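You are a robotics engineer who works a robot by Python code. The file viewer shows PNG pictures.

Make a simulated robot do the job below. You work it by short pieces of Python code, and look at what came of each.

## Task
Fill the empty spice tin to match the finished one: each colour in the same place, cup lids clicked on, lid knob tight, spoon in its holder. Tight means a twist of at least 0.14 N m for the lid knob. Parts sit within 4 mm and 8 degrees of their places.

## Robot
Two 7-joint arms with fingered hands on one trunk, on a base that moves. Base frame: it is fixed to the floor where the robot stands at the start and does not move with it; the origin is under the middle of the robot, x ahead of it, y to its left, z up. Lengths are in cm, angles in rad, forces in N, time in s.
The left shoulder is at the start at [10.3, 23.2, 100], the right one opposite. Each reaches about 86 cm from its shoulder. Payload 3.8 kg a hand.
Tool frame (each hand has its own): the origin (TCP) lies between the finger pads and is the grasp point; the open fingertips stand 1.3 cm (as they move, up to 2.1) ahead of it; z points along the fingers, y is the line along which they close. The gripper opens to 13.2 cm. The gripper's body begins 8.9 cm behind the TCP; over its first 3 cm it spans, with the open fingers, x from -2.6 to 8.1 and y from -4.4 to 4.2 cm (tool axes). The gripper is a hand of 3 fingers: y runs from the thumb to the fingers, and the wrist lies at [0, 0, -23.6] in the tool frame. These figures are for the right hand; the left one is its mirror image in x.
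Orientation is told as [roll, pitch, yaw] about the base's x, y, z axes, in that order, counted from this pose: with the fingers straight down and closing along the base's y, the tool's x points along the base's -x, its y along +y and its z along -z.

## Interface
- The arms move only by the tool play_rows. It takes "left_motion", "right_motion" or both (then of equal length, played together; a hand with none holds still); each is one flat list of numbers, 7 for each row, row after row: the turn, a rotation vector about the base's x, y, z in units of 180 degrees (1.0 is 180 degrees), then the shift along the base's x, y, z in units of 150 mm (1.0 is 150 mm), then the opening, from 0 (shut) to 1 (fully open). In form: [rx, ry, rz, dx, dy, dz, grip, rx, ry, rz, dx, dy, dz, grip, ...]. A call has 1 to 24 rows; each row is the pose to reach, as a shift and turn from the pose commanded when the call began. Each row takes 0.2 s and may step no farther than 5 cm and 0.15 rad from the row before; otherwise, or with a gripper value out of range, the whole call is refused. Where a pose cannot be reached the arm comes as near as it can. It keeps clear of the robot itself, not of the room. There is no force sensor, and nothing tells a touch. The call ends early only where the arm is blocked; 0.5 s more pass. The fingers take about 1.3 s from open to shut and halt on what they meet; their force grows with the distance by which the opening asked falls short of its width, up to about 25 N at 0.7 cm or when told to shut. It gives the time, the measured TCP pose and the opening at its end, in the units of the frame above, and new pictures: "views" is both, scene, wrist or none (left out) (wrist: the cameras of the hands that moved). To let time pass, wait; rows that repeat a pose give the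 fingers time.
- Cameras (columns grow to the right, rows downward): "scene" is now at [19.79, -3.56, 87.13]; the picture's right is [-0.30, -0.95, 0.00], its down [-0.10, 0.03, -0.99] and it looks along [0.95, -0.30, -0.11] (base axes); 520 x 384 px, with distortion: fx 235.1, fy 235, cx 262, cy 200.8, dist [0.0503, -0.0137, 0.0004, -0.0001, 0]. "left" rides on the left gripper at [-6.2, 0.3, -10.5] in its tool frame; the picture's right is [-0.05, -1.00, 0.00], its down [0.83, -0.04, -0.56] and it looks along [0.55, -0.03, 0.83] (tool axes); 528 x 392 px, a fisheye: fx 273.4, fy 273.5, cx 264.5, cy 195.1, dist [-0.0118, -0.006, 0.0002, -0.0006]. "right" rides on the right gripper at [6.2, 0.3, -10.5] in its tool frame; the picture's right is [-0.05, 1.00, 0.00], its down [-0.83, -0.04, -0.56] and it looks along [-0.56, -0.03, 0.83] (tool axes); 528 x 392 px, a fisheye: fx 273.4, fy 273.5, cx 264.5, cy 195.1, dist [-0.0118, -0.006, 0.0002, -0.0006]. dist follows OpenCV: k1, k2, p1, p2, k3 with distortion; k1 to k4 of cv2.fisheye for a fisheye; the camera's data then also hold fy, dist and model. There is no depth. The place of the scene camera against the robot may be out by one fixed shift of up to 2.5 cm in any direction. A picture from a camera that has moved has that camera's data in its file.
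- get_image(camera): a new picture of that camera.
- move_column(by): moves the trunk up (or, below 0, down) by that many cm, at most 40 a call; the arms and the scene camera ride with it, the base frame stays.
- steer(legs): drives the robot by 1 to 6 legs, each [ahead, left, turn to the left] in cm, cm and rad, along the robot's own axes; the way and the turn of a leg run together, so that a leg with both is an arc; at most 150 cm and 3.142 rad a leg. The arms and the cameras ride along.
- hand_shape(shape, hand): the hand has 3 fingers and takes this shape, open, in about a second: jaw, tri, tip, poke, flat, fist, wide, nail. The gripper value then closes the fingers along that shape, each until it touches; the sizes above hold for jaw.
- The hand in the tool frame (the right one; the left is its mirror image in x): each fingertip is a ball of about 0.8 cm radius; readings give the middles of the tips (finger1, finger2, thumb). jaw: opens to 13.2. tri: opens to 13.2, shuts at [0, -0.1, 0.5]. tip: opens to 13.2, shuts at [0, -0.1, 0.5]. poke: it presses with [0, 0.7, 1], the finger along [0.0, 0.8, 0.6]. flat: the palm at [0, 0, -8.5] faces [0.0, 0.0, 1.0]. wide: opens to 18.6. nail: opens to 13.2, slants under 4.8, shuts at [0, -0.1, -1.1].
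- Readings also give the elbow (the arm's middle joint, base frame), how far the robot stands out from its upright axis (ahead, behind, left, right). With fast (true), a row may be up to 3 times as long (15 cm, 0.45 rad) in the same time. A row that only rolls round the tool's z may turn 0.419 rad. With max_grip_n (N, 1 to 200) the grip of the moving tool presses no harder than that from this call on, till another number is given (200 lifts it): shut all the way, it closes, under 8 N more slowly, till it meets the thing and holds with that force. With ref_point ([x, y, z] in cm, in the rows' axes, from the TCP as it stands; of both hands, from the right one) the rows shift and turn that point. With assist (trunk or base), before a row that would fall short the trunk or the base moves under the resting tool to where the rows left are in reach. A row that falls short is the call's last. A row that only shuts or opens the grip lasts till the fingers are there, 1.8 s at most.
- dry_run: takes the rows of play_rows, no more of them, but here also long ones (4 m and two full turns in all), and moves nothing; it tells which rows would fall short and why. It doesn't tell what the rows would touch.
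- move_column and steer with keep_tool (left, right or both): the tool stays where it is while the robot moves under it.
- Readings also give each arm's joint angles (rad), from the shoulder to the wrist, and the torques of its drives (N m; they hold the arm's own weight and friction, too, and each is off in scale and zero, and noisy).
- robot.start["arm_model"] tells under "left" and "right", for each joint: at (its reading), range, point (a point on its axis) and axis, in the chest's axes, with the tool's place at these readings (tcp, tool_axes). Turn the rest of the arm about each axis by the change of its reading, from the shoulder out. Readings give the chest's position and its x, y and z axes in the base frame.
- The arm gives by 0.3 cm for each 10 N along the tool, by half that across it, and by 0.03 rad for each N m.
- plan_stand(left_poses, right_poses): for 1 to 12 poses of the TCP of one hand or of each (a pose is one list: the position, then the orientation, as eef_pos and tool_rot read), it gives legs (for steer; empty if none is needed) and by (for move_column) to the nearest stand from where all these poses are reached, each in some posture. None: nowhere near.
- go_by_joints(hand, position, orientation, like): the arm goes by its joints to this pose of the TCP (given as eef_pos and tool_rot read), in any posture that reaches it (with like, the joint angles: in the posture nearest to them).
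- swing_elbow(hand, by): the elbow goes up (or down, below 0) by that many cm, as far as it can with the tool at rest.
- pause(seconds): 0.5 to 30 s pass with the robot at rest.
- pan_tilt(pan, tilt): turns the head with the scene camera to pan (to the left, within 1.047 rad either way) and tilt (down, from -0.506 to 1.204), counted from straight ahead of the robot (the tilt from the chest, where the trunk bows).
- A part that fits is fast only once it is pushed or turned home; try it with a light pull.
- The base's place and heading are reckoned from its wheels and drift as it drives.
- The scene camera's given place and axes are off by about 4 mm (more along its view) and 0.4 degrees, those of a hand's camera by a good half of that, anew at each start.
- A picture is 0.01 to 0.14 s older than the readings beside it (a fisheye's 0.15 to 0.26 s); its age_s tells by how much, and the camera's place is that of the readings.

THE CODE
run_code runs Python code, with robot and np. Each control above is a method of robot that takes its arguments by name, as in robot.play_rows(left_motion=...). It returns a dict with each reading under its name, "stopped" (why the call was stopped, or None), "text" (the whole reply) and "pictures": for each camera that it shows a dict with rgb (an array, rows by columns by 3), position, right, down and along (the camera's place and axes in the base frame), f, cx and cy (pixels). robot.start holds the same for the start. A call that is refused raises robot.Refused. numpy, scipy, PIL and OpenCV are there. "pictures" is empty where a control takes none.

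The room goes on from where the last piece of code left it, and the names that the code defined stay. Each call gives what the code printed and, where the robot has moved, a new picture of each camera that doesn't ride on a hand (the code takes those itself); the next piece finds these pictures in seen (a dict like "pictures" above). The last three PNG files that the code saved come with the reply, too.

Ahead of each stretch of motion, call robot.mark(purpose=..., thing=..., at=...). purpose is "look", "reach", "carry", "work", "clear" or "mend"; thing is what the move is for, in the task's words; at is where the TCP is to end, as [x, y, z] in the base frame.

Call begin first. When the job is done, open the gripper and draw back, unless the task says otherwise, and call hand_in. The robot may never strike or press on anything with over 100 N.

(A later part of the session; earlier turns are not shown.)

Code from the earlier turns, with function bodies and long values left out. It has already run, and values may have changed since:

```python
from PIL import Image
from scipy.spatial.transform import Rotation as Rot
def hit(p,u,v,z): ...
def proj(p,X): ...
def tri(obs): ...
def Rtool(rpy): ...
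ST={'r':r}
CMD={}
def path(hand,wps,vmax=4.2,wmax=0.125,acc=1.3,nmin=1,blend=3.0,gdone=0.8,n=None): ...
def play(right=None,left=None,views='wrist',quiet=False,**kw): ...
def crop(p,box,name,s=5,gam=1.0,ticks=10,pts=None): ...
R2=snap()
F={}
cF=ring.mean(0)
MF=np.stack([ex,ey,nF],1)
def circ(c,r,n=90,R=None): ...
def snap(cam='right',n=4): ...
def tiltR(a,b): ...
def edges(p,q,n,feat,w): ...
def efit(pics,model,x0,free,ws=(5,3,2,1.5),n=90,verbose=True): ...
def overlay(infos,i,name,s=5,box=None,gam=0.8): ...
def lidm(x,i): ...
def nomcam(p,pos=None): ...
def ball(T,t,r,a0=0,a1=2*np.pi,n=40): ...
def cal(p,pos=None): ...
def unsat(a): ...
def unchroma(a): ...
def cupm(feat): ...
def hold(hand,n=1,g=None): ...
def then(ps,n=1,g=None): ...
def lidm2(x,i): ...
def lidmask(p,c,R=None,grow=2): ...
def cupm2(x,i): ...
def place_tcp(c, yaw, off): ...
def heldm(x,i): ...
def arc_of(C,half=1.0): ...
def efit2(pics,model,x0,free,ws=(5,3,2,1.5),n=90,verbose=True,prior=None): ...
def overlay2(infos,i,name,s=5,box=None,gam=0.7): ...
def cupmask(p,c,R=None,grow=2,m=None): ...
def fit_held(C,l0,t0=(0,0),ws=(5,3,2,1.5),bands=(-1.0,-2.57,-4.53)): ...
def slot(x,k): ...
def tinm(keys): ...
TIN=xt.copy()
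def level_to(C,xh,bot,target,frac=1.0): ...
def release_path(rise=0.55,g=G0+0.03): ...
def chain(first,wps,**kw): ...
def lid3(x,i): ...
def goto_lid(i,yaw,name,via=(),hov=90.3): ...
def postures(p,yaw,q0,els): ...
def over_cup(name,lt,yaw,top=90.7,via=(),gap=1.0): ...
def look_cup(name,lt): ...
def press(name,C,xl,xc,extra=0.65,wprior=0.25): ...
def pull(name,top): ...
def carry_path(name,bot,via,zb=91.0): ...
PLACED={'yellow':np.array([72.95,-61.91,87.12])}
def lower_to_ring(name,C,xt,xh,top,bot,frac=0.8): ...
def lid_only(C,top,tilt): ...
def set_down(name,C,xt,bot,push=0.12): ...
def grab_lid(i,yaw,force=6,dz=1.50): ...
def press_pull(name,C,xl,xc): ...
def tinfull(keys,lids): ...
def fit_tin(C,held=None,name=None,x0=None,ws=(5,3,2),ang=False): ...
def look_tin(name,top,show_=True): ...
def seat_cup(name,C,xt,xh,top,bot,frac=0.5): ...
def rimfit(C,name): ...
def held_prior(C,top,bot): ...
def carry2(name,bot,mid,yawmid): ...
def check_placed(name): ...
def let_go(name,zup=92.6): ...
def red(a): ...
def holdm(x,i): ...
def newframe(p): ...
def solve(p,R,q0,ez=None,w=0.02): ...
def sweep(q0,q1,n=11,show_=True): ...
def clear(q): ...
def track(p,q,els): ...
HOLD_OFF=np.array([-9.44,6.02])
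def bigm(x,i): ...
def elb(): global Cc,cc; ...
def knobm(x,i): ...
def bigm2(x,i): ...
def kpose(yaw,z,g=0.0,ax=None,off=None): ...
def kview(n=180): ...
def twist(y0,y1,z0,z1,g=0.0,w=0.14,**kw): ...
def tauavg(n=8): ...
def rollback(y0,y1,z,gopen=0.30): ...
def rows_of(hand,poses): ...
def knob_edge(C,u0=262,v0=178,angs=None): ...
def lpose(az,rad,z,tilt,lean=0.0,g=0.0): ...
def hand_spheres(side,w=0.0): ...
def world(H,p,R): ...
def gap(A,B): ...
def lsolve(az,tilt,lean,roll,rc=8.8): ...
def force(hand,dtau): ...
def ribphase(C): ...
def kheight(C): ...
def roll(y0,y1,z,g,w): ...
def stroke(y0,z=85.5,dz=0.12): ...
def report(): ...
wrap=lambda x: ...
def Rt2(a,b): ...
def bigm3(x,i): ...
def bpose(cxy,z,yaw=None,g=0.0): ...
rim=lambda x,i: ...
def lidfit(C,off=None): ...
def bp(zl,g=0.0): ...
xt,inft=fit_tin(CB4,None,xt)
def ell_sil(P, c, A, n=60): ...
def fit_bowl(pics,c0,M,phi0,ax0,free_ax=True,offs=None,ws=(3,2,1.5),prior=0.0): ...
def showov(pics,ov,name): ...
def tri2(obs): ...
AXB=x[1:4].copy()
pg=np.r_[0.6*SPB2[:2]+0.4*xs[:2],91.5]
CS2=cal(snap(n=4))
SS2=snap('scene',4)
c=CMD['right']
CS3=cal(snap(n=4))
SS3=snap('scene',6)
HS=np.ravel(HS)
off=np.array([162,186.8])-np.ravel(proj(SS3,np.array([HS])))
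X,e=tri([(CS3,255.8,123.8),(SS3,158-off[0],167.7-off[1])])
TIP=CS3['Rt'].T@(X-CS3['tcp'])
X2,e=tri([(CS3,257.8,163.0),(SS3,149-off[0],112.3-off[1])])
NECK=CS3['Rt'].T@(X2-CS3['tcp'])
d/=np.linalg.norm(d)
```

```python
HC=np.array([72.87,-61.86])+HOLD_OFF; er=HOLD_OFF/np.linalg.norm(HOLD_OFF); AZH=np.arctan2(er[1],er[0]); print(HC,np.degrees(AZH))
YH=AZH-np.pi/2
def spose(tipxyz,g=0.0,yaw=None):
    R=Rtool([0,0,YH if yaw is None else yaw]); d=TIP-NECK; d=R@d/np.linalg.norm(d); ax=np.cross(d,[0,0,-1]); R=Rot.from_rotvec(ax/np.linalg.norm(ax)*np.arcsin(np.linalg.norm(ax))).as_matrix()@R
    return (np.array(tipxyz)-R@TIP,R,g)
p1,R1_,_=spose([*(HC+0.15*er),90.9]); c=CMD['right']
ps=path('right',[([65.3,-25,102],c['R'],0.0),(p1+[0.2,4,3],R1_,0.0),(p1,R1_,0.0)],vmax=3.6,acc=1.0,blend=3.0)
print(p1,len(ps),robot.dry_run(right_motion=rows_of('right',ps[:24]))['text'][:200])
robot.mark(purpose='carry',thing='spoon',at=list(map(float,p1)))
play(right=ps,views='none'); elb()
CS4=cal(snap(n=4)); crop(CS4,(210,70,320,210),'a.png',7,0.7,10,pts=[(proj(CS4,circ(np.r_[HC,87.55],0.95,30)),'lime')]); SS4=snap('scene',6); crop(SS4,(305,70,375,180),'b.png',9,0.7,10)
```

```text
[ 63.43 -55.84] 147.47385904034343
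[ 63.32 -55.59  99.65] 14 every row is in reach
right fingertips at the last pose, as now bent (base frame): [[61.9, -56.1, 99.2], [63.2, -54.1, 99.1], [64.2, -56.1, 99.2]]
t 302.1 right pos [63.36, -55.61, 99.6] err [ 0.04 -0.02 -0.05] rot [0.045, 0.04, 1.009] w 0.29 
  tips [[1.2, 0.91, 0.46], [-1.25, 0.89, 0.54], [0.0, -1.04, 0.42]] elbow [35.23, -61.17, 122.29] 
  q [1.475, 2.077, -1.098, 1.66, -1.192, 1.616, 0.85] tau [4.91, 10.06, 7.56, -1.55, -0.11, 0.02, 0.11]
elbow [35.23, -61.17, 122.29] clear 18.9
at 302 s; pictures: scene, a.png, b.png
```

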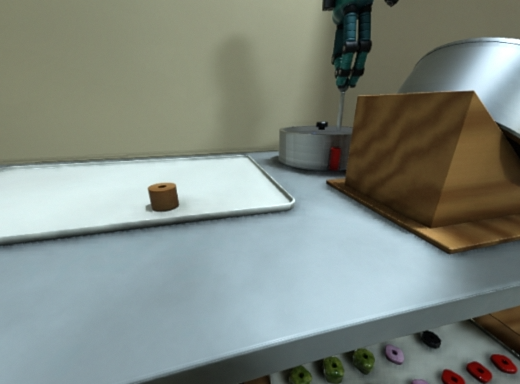

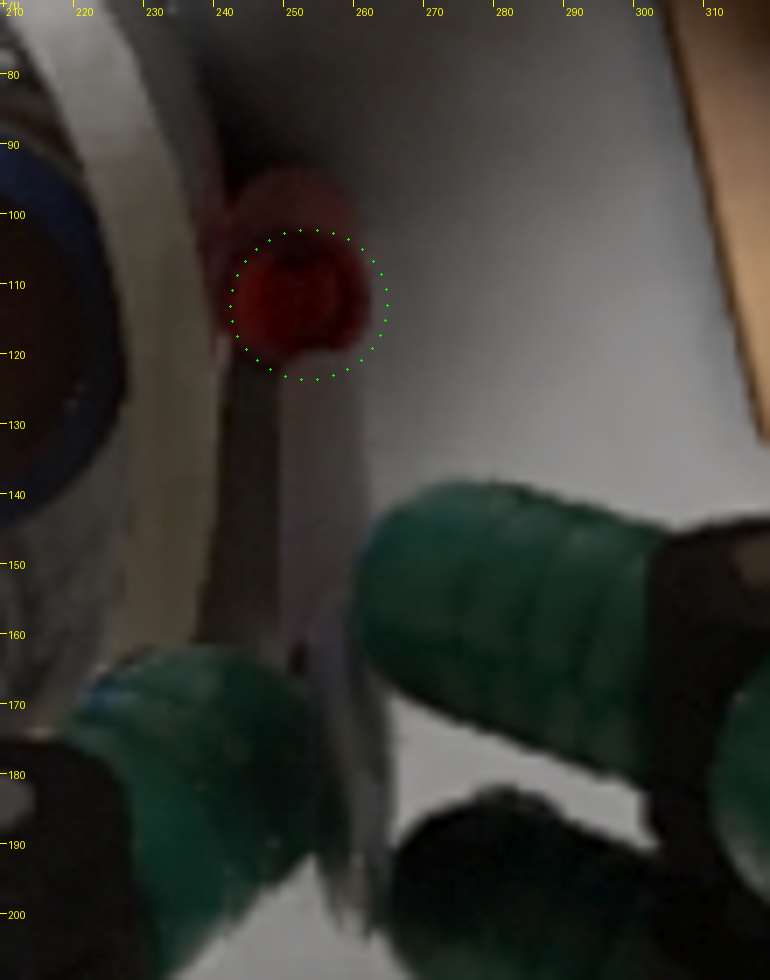

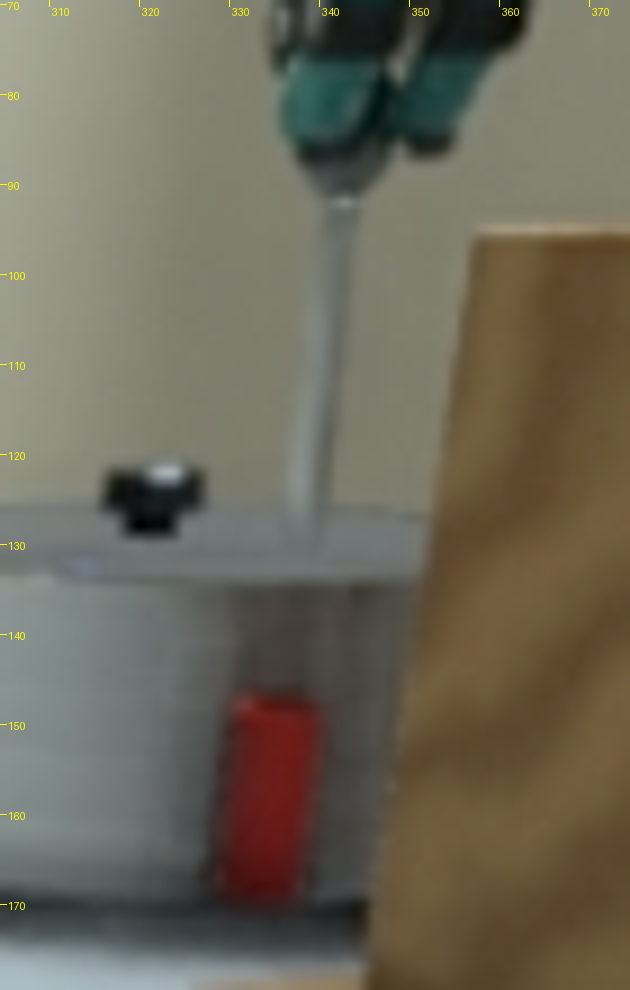

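```python
xh,infh=efit2([CS4],lambda x,i:[(x[:3],None,(x[3],[0,-4.8],'out',red))],[*np.ravel(hit(CS4,251,112.2,87.55))[:2],87.55,0.95],[0,1],ws=(3,2,1.5),n=90)
xl,infl=efit2([CS4],bigm2,[72.87,-61.86,89.9,10.4],[0,1],ws=(3,2,1.5),n=400)
print('holder r from lid centre',np.linalg.norm(xh[:2]-xl[:2]),'az',np.degrees(np.arctan2(*(xh[:2]-xl[:2])[::-1])))
off=np.array([335.3,147.4])-np.ravel(proj(SS4,np.array([xh[:3]]))); print(off)
tipw=CS4['tcp']+CS4['Rt']@TIP; neckw=CS4['tcp']+CS4['Rt']@NECK
print('pred tip',tipw,proj(CS4,np.array([tipw])),proj(SS4,np.array([tipw]))+off,'neck',neckw,proj(CS4,np.array([neckw])),proj(SS4,np.array([neckw]))+off)
a=(CS4['rgb'].astype(float)); a=np.clip(a*2.5,0,255).astype(np.uint8); Cb=dict(CS4); Cb['rgb']=a
crop(Cb,(228,85,282,140),'a.png',16,0.8,10,pts=[(proj(CS4,circ(xh[:3],0.95,30)),'lime'),(proj(CS4,circ(xh[:3],0.56,20)),'cyan'),(proj(CS4,circ(tipw,0.39,20)),'yellow'),(proj(CS4,circ(xl[:3],10.4,400)),'white')])
g=SS4['rgb'].astype(float)
for v in (96,104,112,120):
    row=g[v-2:v+3,330:350].mean((0,)); b=(row[:,2]-row[:,0]); b=b-np.median(np.r_[b[:3],b[-3:]]); b=np.clip(b,0,None); print(v,'handle u %.2f'%((b*np.arange(330,350)).sum()/b.sum()))
for v in (150,155,160,165):
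    row=g[v-1:v+2,322:346].mean(0); b=np.clip(row[:,0]-row[:,1]-12,0,None); b=np.minimum(b,b.max()*0.6); print(v,'holder u %.2f'%((b*np.arange(322,346)).sum()/b.sum()))
```

```text
fit [ 63.419 -56.03   87.55    0.95 ] n 30 med 0.34
  fit [ 73.108 -61.871  89.9    10.4  ] n 210 med 0.27
holder r from lid centre 11.314036842783969 az 148.91432948102974
[ 5.04 -1.45]
pred tip [ 63.31 -55.77  90.9 ] [[255.78 123.88]] [[336.92 130.64]] neck [ 63.31 -55.76  97.85] [[257.8  163.14]] [[341.53  91.86]]
96 handle u 341.89
104 handle u 340.89
112 handle u 340.06
120 handle u 338.60
150 holder u 335.39
155 holder u 335.13
160 holder u 334.47
165 holder u 333.91
at 302 s; pictures: a.png
```

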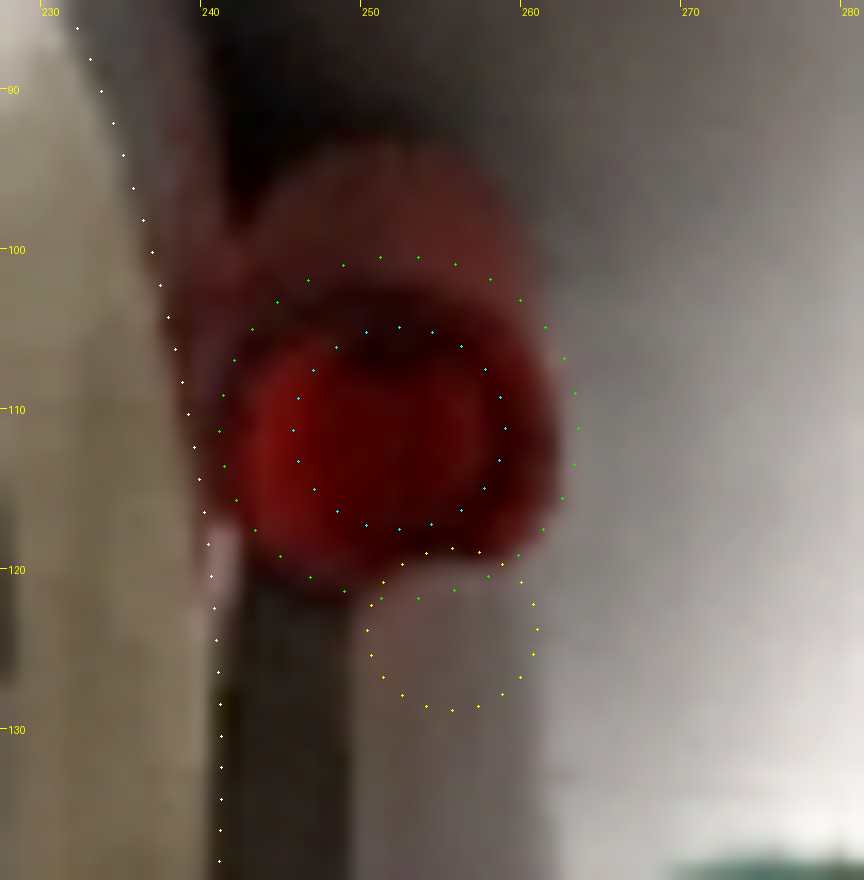

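```python
Hh=np.ravel(hit(CS4,251.5,112.0,87.55)); off=np.array([335.6,147.4])-np.ravel(proj(SS4,np.array([Hh])))
# tip: on the hand camera's ray at the known length, checked by the scene camera
X,e=tri([(CS4,255.4,124.4),(SS4,337.4-off[0],130.6-off[1])]); print('holder',Hh,'tip',X,e,'tool',CS4['Rt'].T@(X-CS4['tcp']))
dxy=Hh[:2]-X[:2]; print(dxy,'radial',dxy@er)
c=CMD['right']; p2=np.r_[c['p'][:2]+dxy,c['p'][2]-(90.9-88.1)]
robot.mark(purpose='carry',thing='spoon',at=list(map(float,p2)))
play(right=path('right',[(p2,None,0.0)],vmax=1.0,acc=0.6),views='none')
def hview():
    C=cal(snap(n=5)); S=snap('scene',6); Cb=dict(C); Cb['rgb']=np.clip(C['rgb'].astype(float)*2.2,0,255).astype(np.uint8)
    tw=C['tcp']+C['Rt']@TIP
    crop(Cb,(228,92,288,160),'a.png',13,0.8,10,pts=[(proj(C,circ(Hh,0.92,30)),'lime'),(proj(C,circ(tw,0.39,20)),'yellow')]); crop(S,(310,90,370,175),'b.png',11,0.7,10); return C,S
CS5,SS5=hview()
```

```text
holder [ 63.52 -56.03  87.55] tip [ 63.36 -55.76  90.92] [array([-0.,  0.]), array([-0.,  0.])] tool [-0.23 -0.5   8.72]
[ 0.17 -0.27] radial -0.2843311290595653
t 303.2 right pos [63.51, -55.78, 96.91] err [0.02 0.08 0.06] rot [0.045, 0.04, 1.009] w 0.29 
  tips [[1.2, 0.91, 0.46], [-1.25, 0.89, 0.54], [0.0, -1.04, 0.42]] elbow [35.57, -61.2, 122.86] 
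  q [1.433, 2.073, -1.143, 1.679, -1.196, 1.527, 0.841] tau [5.36, 11.83, 7.09, -1.45, 0.01, -0.08, 0.04]
at 303 s; pictures: scene, a.png, b.png
```

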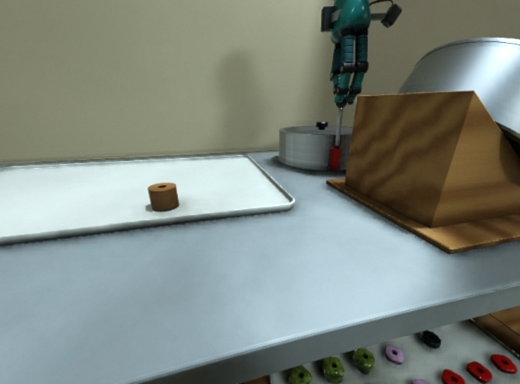

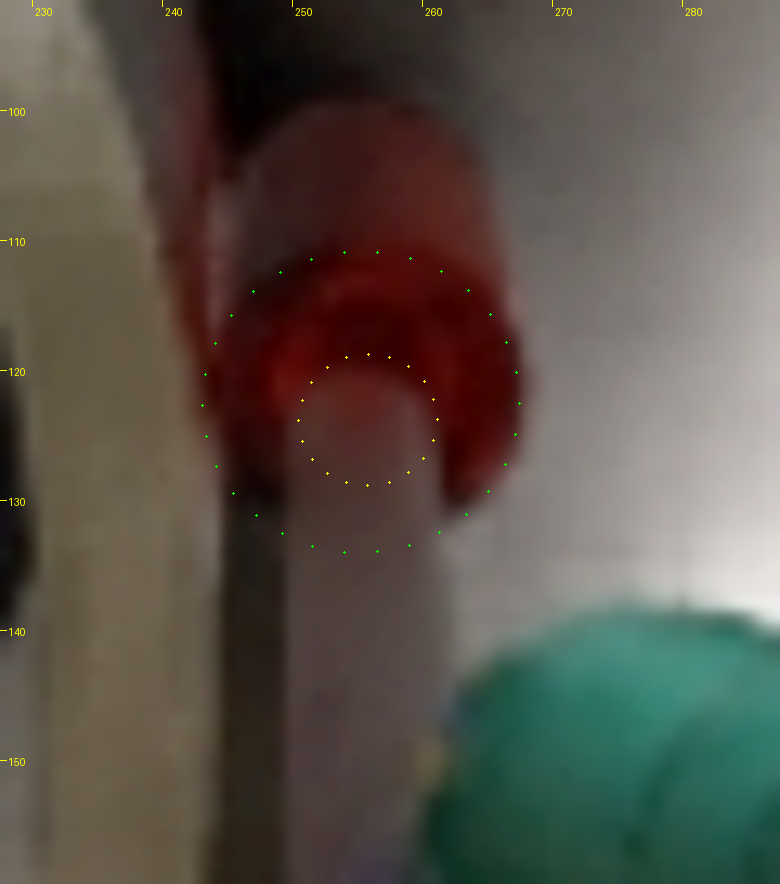

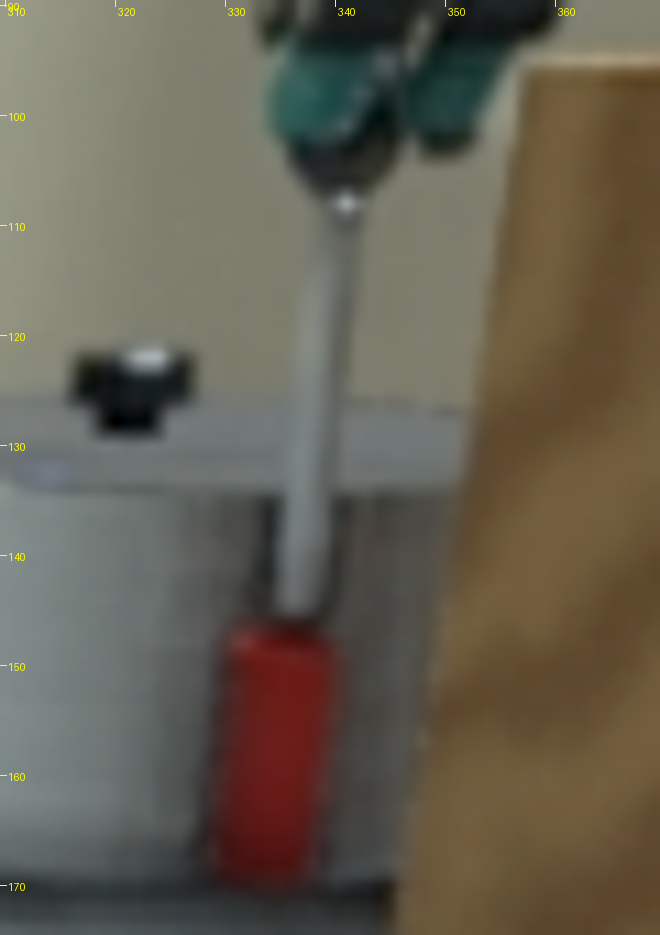

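```python
c=CMD['right']; dxy=0.14*np.array([np.cos(YH),np.sin(YH)])
p3=np.r_[c['p'][:2]+dxy,c['p'][2]-0.1]; p4=p3-[0,0,3.4]
robot.mark(purpose='carry',thing='spoon',at=list(map(float,p4)))
play(right=[(p3,c['R'],0.0)]+[(p3-[0,0,z],c['R'],0.0) for z in (0.4,0.9,1.6,2.3,3.0,3.4)],views='none')
CS6,SS6=hview(); crop(CS6,(200,90,330,230),'a.png',7,0.5,10)
```

```text
t 304.9 right pos [63.53, -55.72, 93.42] err [-0.03  0.02  0.07] rot [0.045, 0.04, 1.009] w 0.29 
  tips [[1.2, 0.91, 0.46], [-1.25, 0.89, 0.54], [0.0, -1.04, 0.42]] elbow [36.15, -61.09, 121.97] 
  q [1.384, 2.059, -1.192, 1.705, -1.204, 1.421, 0.846] tau [5.13, 12.18, 6.93, -1.61, -0.06, -0.08, 0.02]
at 305 s; pictures: scene, b.png, a.png
```

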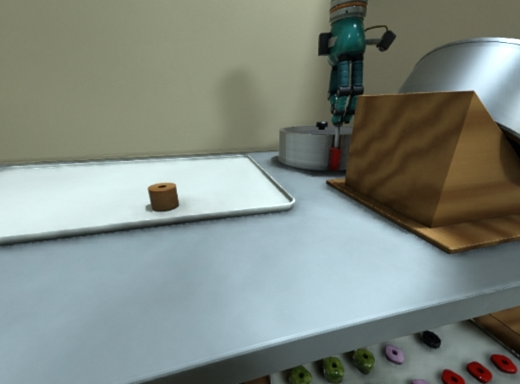

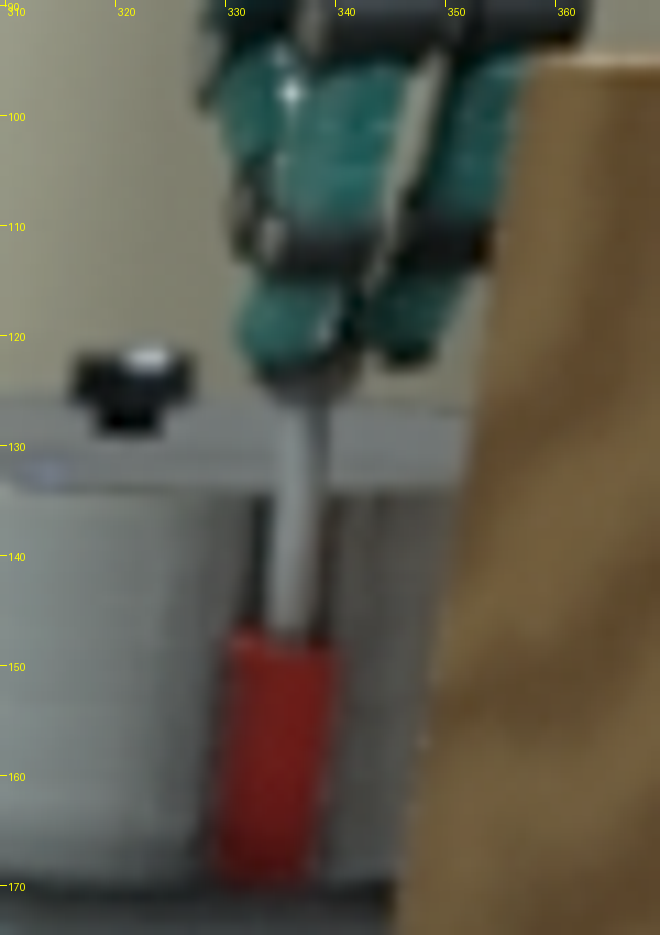

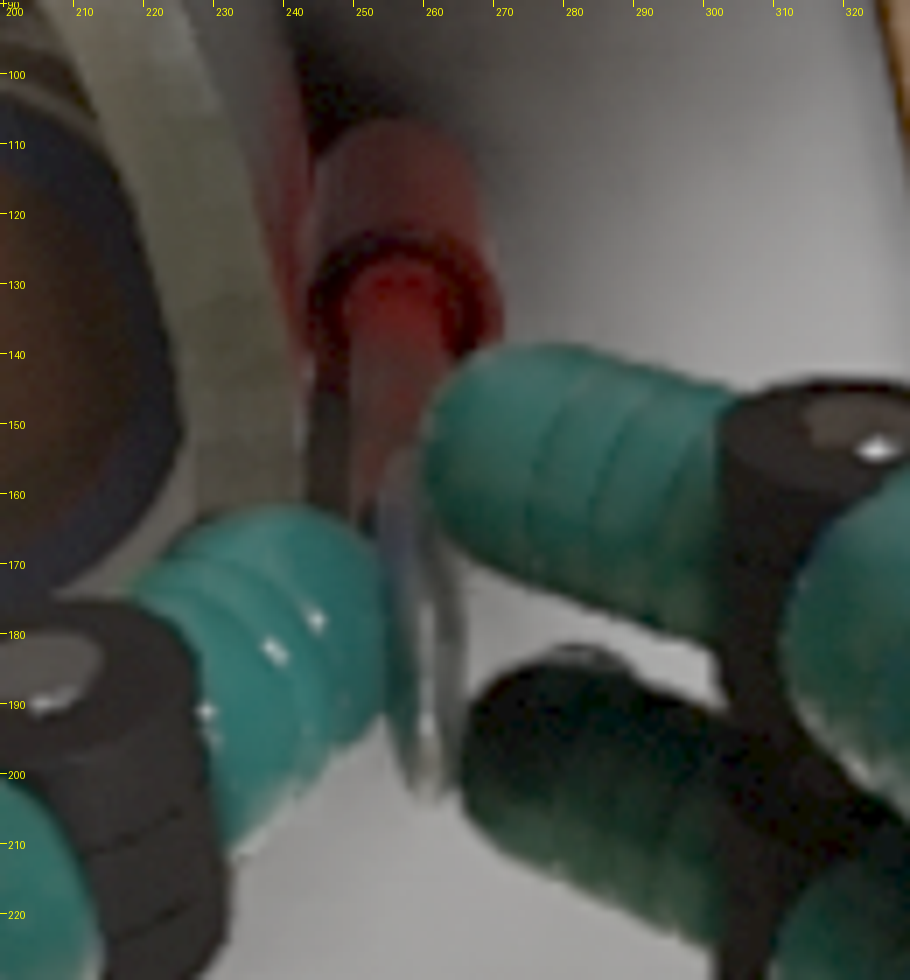

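```python
c=CMD['right']; tau3=np.array(ST['r']['right_joint torques']); p5=c['p']-[0,0,1.1]
robot.mark(purpose='carry',thing='spoon',at=list(map(float,p5)))
play(right=[(c['p']-[0,0,z],c['R'],0.0) for z in (0.45,0.85,1.1)],views='none'); print('force',force('right',np.array(ST['r']['right_joint torques'])-tau3))
CS7,SS7=hview(); crop(CS7,(200,90,330,230),'a.png',7,0.5,10)
```

```text
t 305.8 right pos [63.7, -55.66, 92.07] err [ 0.14  0.08 -0.18] rot [0.045, 0.04, 1.009] w 0.29 
  tips [[1.2, 0.91, 0.46], [-1.25, 0.89, 0.54], [0.0, -1.04, 0.42]] elbow [36.25, -61.0, 121.8] 
  q [1.367, 2.051, -1.204, 1.71, -1.21, 1.389, 0.852] tau [5.33, 12.56, 6.89, -1.5, -0.03, -0.01, 0.11]
force [ 0.72 -0.02 -0.94]
at 306 s; pictures: scene, b.png, a.png
```

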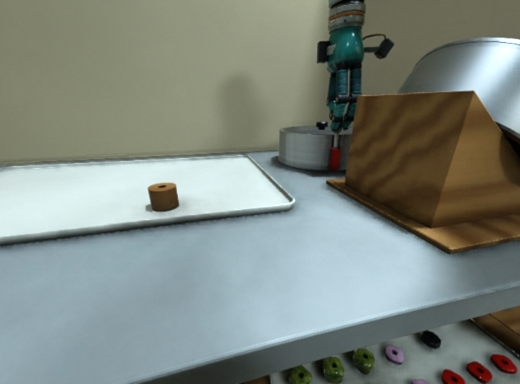

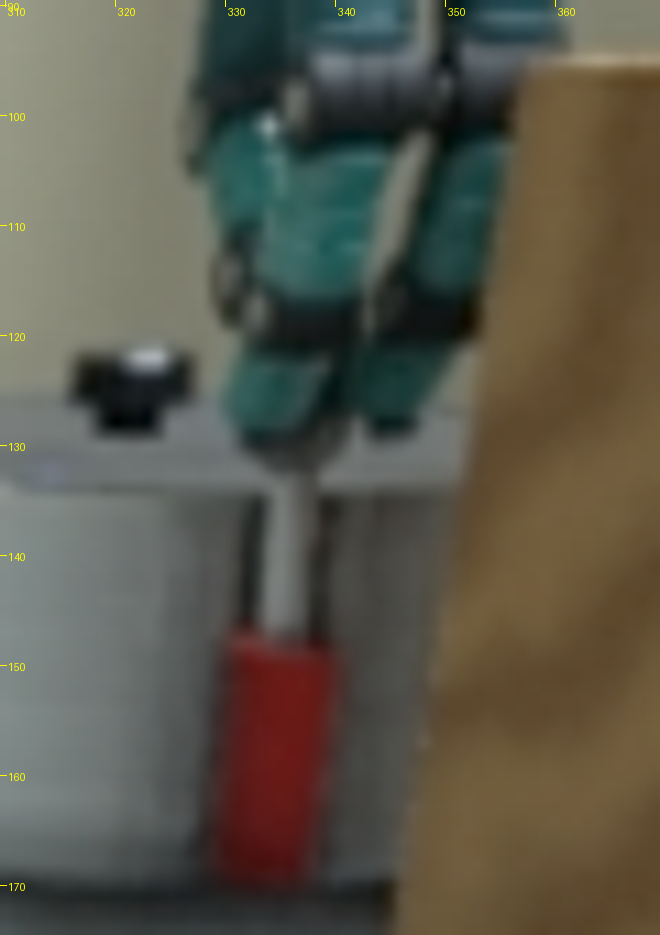

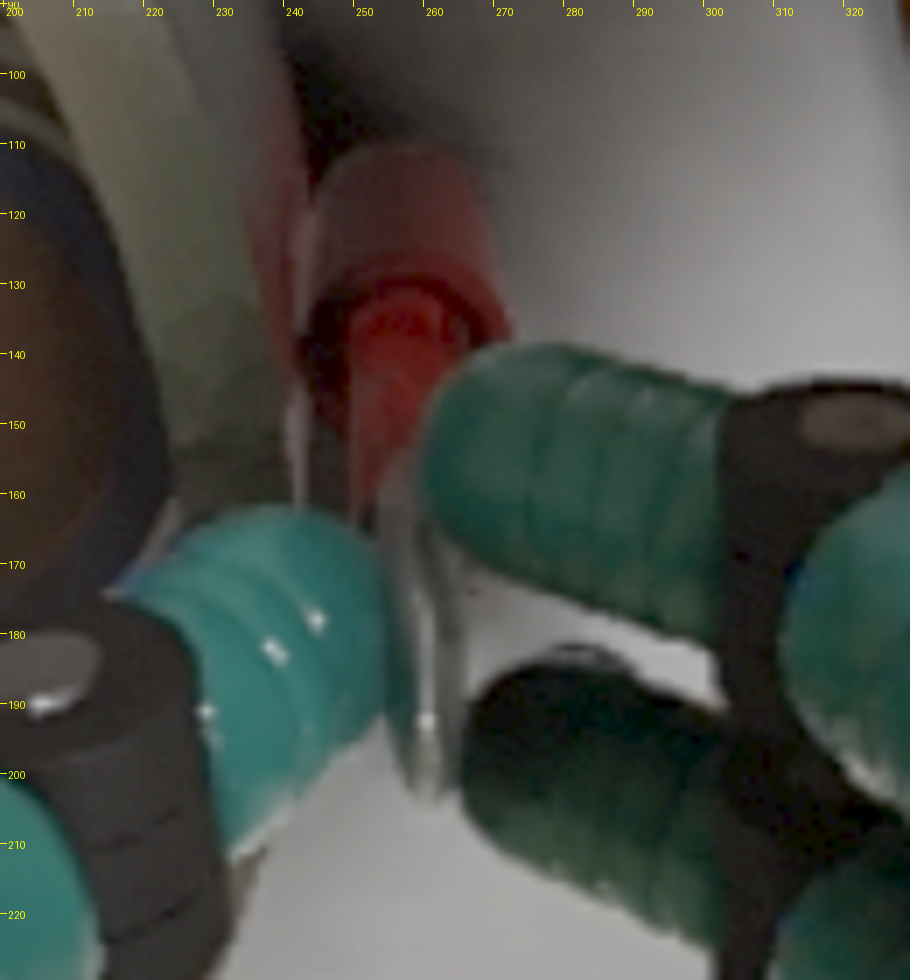

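```python
c=CMD['right']; p6=c['p']-[0.05,0.03,0.25]
robot.mark(purpose='carry',thing='spoon',at=list(map(float,p6)))
play(right=[(p6,c['R'],0.0)],views='none'); print('force',force('right',np.array(ST['r']['right_joint torques'])-tau3))
CS8=cal(snap(n=3))
robot.mark(purpose='clear',thing='spoon',at=list(map(float,p6+[0,0,7])))
ps=[(p6,c['R'],0.1),(p6,c['R'],0.2)]+[(p6+[0,0,z],c['R'],g) for z,g in ((0.8,0.22),(2.2,0.25),(4.2,0.3),(6,0.35),(7,0.4))]
play(right=ps,views='none')
CS9=cal(snap(n=5)); SS9=snap('scene',8); crop(CS9,(0,0,528,392),'a.png',2,0.6,0); crop(SS9,(270,95,370,180),'b.png',11,0.7,10)
W=Image.new('RGB',(1300,700)); W.paste(crop(CS8,(200,90,330,230),None,5,0.5,10),(0,0)); W.paste(crop(CS9,(220,85,285,155),None,10,0.5,10),(650,0)); W.save('c.png')
```

```text
t 306.4 right pos [63.62, -55.79, 92.18] err [ 0.11 -0.02  0.18] rot [0.043, 0.038, 1.009] w 0.3 
  tips [[1.2, 0.91, 0.46], [-1.25, 0.89, 0.54], [0.02, -0.86, 0.41]] elbow [36.13, -60.91, 121.94] 
  q [1.365, 2.053, -1.208, 1.712, -1.208, 1.382, 0.848] tau [3.76, 10.37, 5.44, -1.38, -0.12, -0.19, 0.14]
force [-1.1   0.16  6.18]
t 309.3 right pos [63.55, -55.85, 99.0] err [ 0.04 -0.08 -0.  ] rot [0.043, 0.04, 1.009] w 5.2 
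  tips [[1.23, 3.38, 0.47], [-1.19, 3.41, 0.6], [-0.03, -3.58, 0.4]] elbow [35.57, -60.98, 122.49] 
  q [1.417, 2.077, -1.07, 1.655, -1.185, 1.587, 0.84] tau [4.96, 11.0, 6.83, -1.86, -0.05, -0.04, 0.08]
at 309 s; pictures: scene, a.png, b.png, c.png
```

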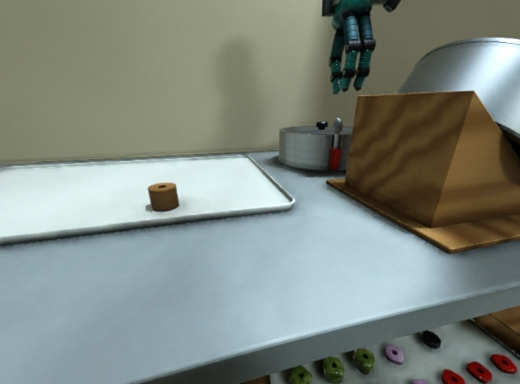

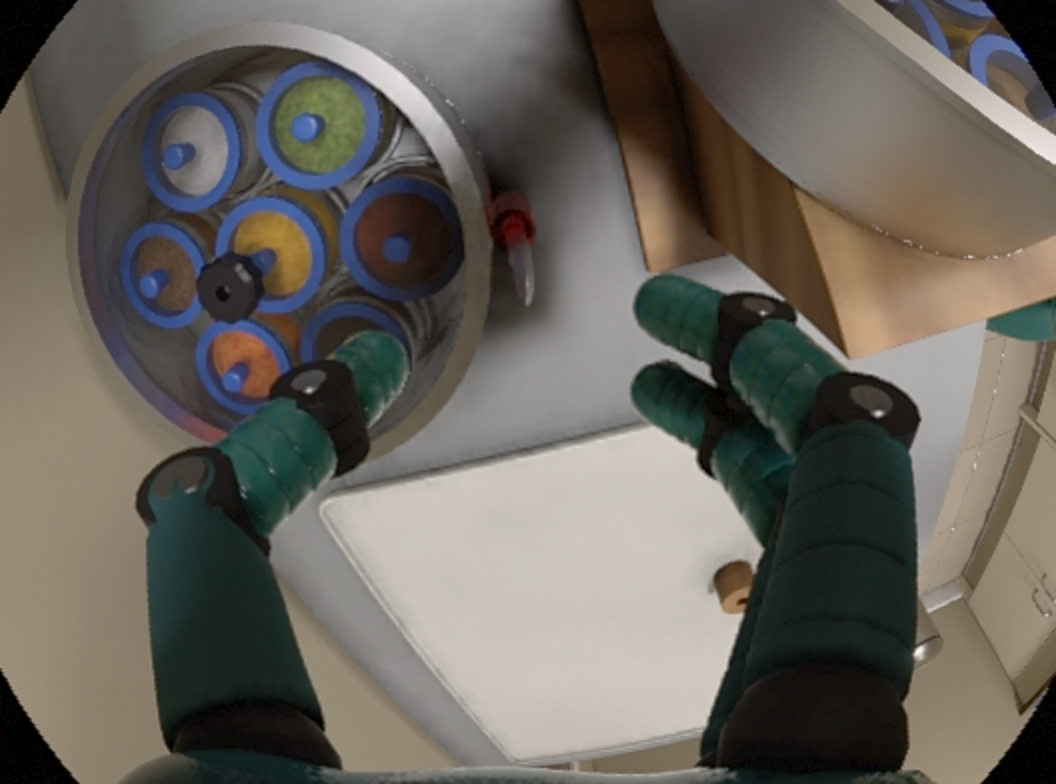

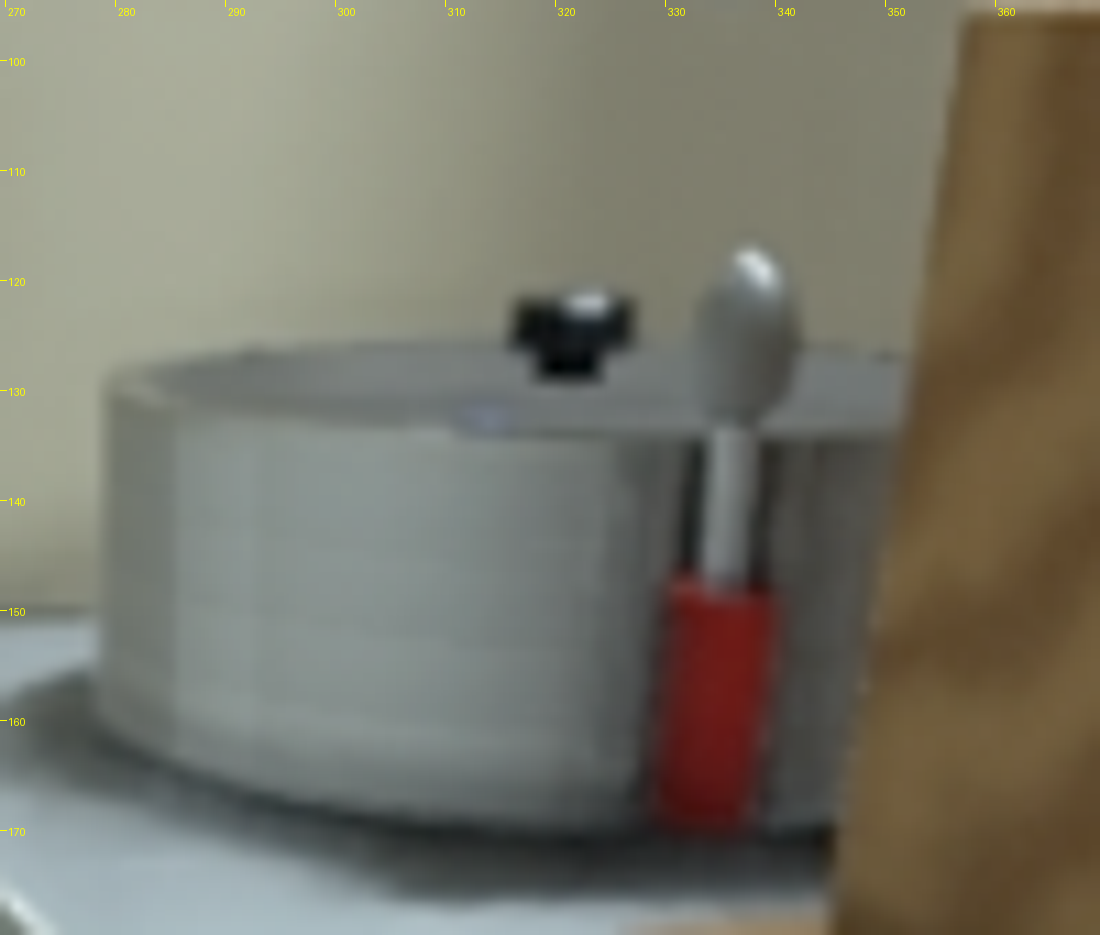

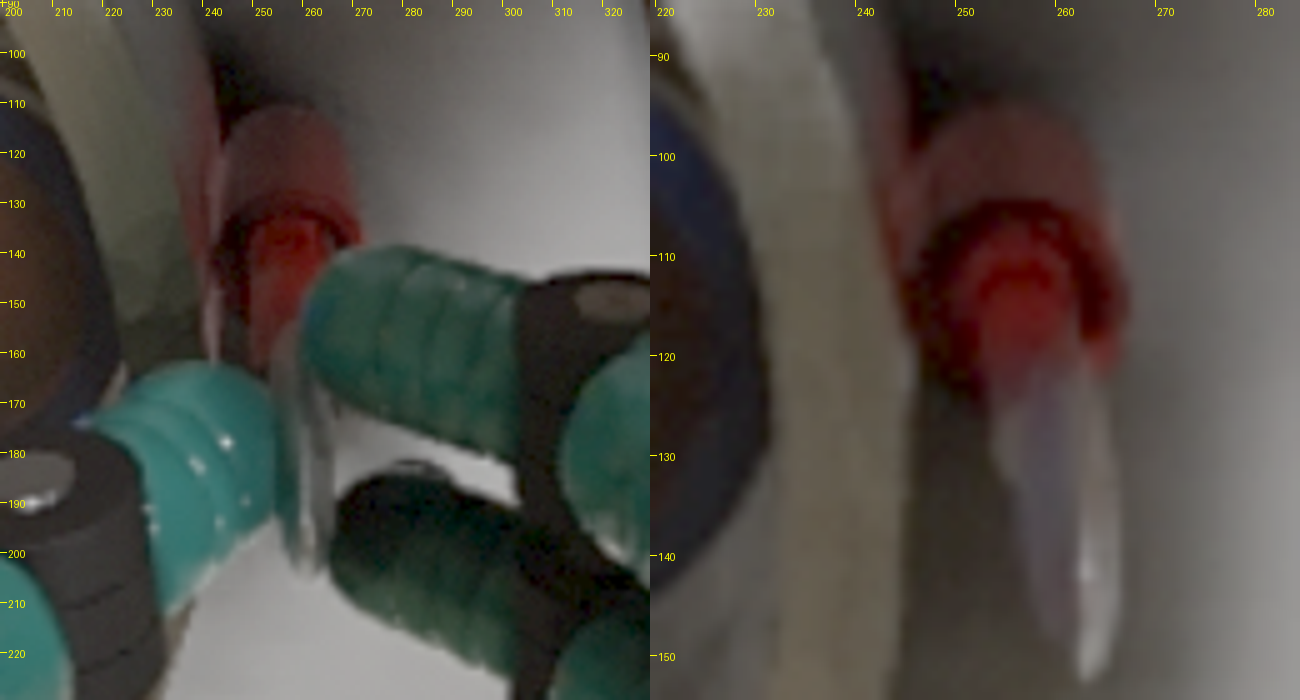

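```python
xl,infl=efit2([CS9],bigm2,[73.0,-61.9,89.9,10.4],[0,1,2],ws=(5,3,2,1.5),n=400)
x0=TIN.copy(); x0[:2]=xl[:2]
for k in PLACED:
    c0=np.r_[slot(x0,k)[:2],xl[2]-0.25-2.58]
    m=lambda x,i:[(x[:3],None,(2.8,[0,-0.22],'out','blue-')),(x[:3],None,(2.22,[0,-0.7],'in','blue+'))]
    try:
        xx,ii=efit2([CS9],m,c0,[0,1],ws=(4,2.5,1.5),verbose=False); d=xx[:2]-xl[:2]
        print(k,'r %.2f'%np.linalg.norm(d),'angle from holder %.0f'%(np.degrees(np.arctan2(d[1],d[0])-2.585)%360),'off',np.round(xx[:2]-c0[:2],2),'n',ii['n'])
    except Exception as e: print(k,e)
for k in ('red','green','white','brown','orange','black','yellow'):
    h=MF.T@(F[k]-cF); print(' model',k,'r %.2f'%np.hypot(*h[:2]),'angle %.0f'%(np.degrees(np.arctan2(h[1],h[0]))%360))
Hh2=np.ravel(hit(CS9,256.2,114.6,87.55)); off=np.array([335.4,147.6])-np.ravel(proj(SS9,np.array([Hh2])))
B,e=tri([(CS9,261.2,136.5),(SS9,337.6-off[0],125.2-off[1])]); print('bowl',B,'over holder',B[:2]-Hh2[:2],e)
x2,cost,n_,ov2=fit_bowl([CS9],B,np.eye(3),2.585,AXB,False); print('bowl facing vs radial',np.degrees(x2[0]-2.585))
u,v=np.ravel(proj(R2,np.array([cF]))); W=Image.new('RGB',(1400,720)); W.paste(crop(R2,(int(u)-90,int(v)-90,int(u)+90,int(v)+90),None,4,0.8,0),(0,0)); W.paste(crop(CS9,(25,5,285,235),None,3,0.6,0).resize((680,602)),(720,0)); W.save('a.png')
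c=CMD['right']; pe=np.array([60,-42,114.0])
ps=path('right',[(c['p']+[0,0.5,7],None,0.7),(pe,[0,0,0.6],1.0)])
d=robot.dry_run(right_motion=rows_of('right',ps)); print(d['text'][:200])
if d['text'].startswith('every'):
    robot.mark(purpose='clear',thing='spice tin',at=list(map(float,pe)))
    play(right=ps,views='none'); elb()
    CF=snap(n=3); crop(CF,(0,0,528,392),'b.png',2,0.7,0)
```

```text
fit [ 73.088 -61.899  89.796  10.4  ] n 262 med 0.16
yellow r 0.05 angle from holder 292 off [0.01 0.05] n 130
brown r 6.41 angle from holder 180 off [0.04 0.05] n 136
orange r 6.49 angle from holder 241 off [0.02 0.15] n 120
white r 6.46 angle from holder 119 off [-0.07 -0.06] n 142
black r 6.49 angle from holder 300 off [-0.03  0.09] n 70
green r 6.41 angle from holder 58 off [-0.09  0.14] n 141
red r 6.45 angle from holder 358 off [0.04 0.16] n 75
 model red r 6.38 angle 360
 model green r 6.38 angle 60
 model white r 6.39 angle 120
 model brown r 6.44 angle 180
 model orange r 6.40 angle 240
 model black r 6.38 angle 301
 model yellow r 0.15 angle 228
bowl [ 63.38 -55.52  92.01] over holder [-0.09  0.42] [array([ 0.5, -1.5]), array([-0.5, -0.2])]
bowl facing vs radial 2.3973672534563155
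every row is in reach
right fingertips at the last pose, as now bent (base frame): [[57.2, -39.9, 113.5], [59.1, -38.5, 113.4], [62.0, -44.9, 113.6]]
t 313.2 right pos [60.06, -41.86, 113.9] err [ 0.06  0.14 -0.1 ] rot [-0.004, 0.009, 0.604] w 13.18 
  tips [[1.17, 7.44, 0.49], [-1.17, 7.43, 0.52], [0.04, -7.49, 0.42]] elbow [33.96, -54.76, 132.65] 
  q [0.648, 2.358, -0.028, 1.707, -0.794, 1.684, 1.499] tau [5.82, 12.66, 4.84, -3.07, 0.03, -0.08, 0.06]
elbow [33.96, -54.76, 132.65] clear 21.7
at 313 s; pictures: scene, a.png, b.png
```

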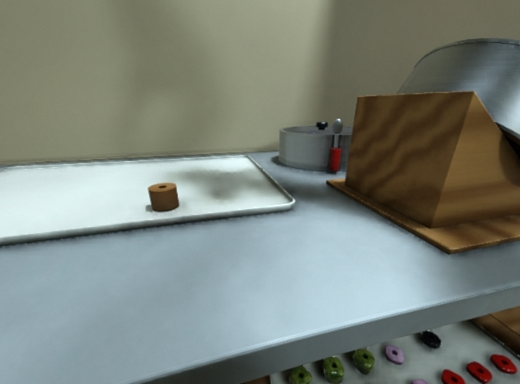

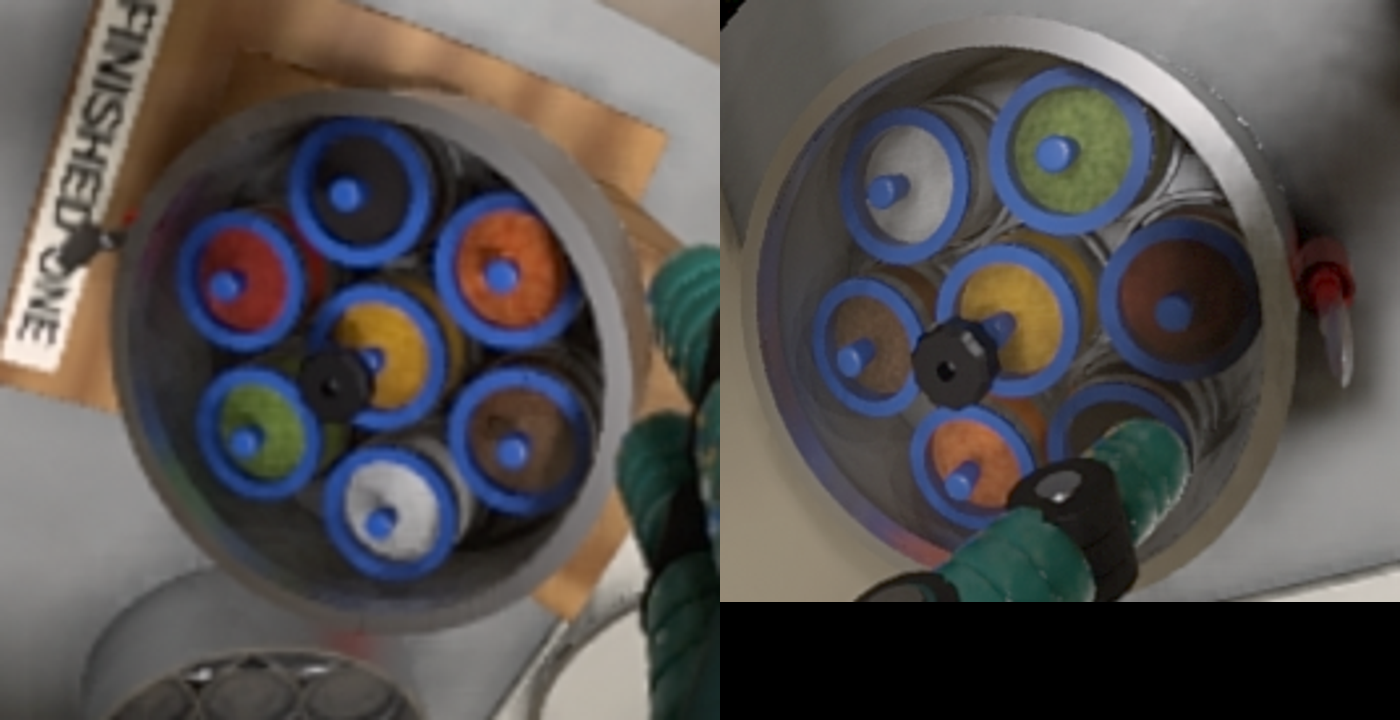

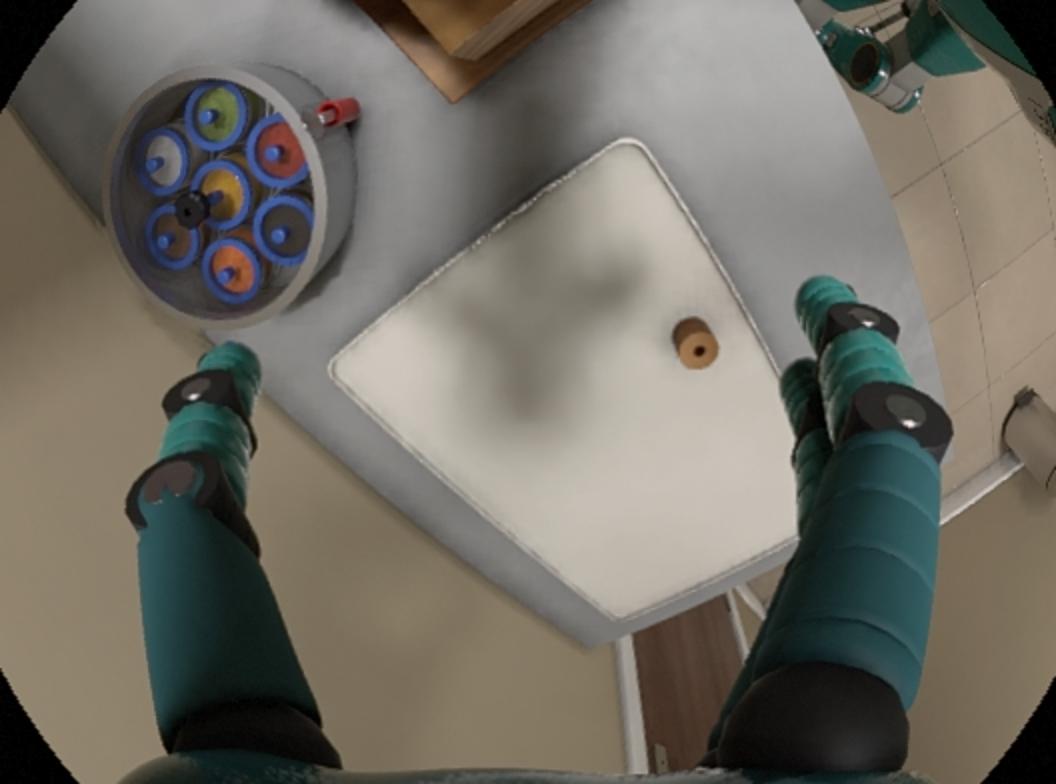

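Request:
hand_in()

```text
Handed in.
```

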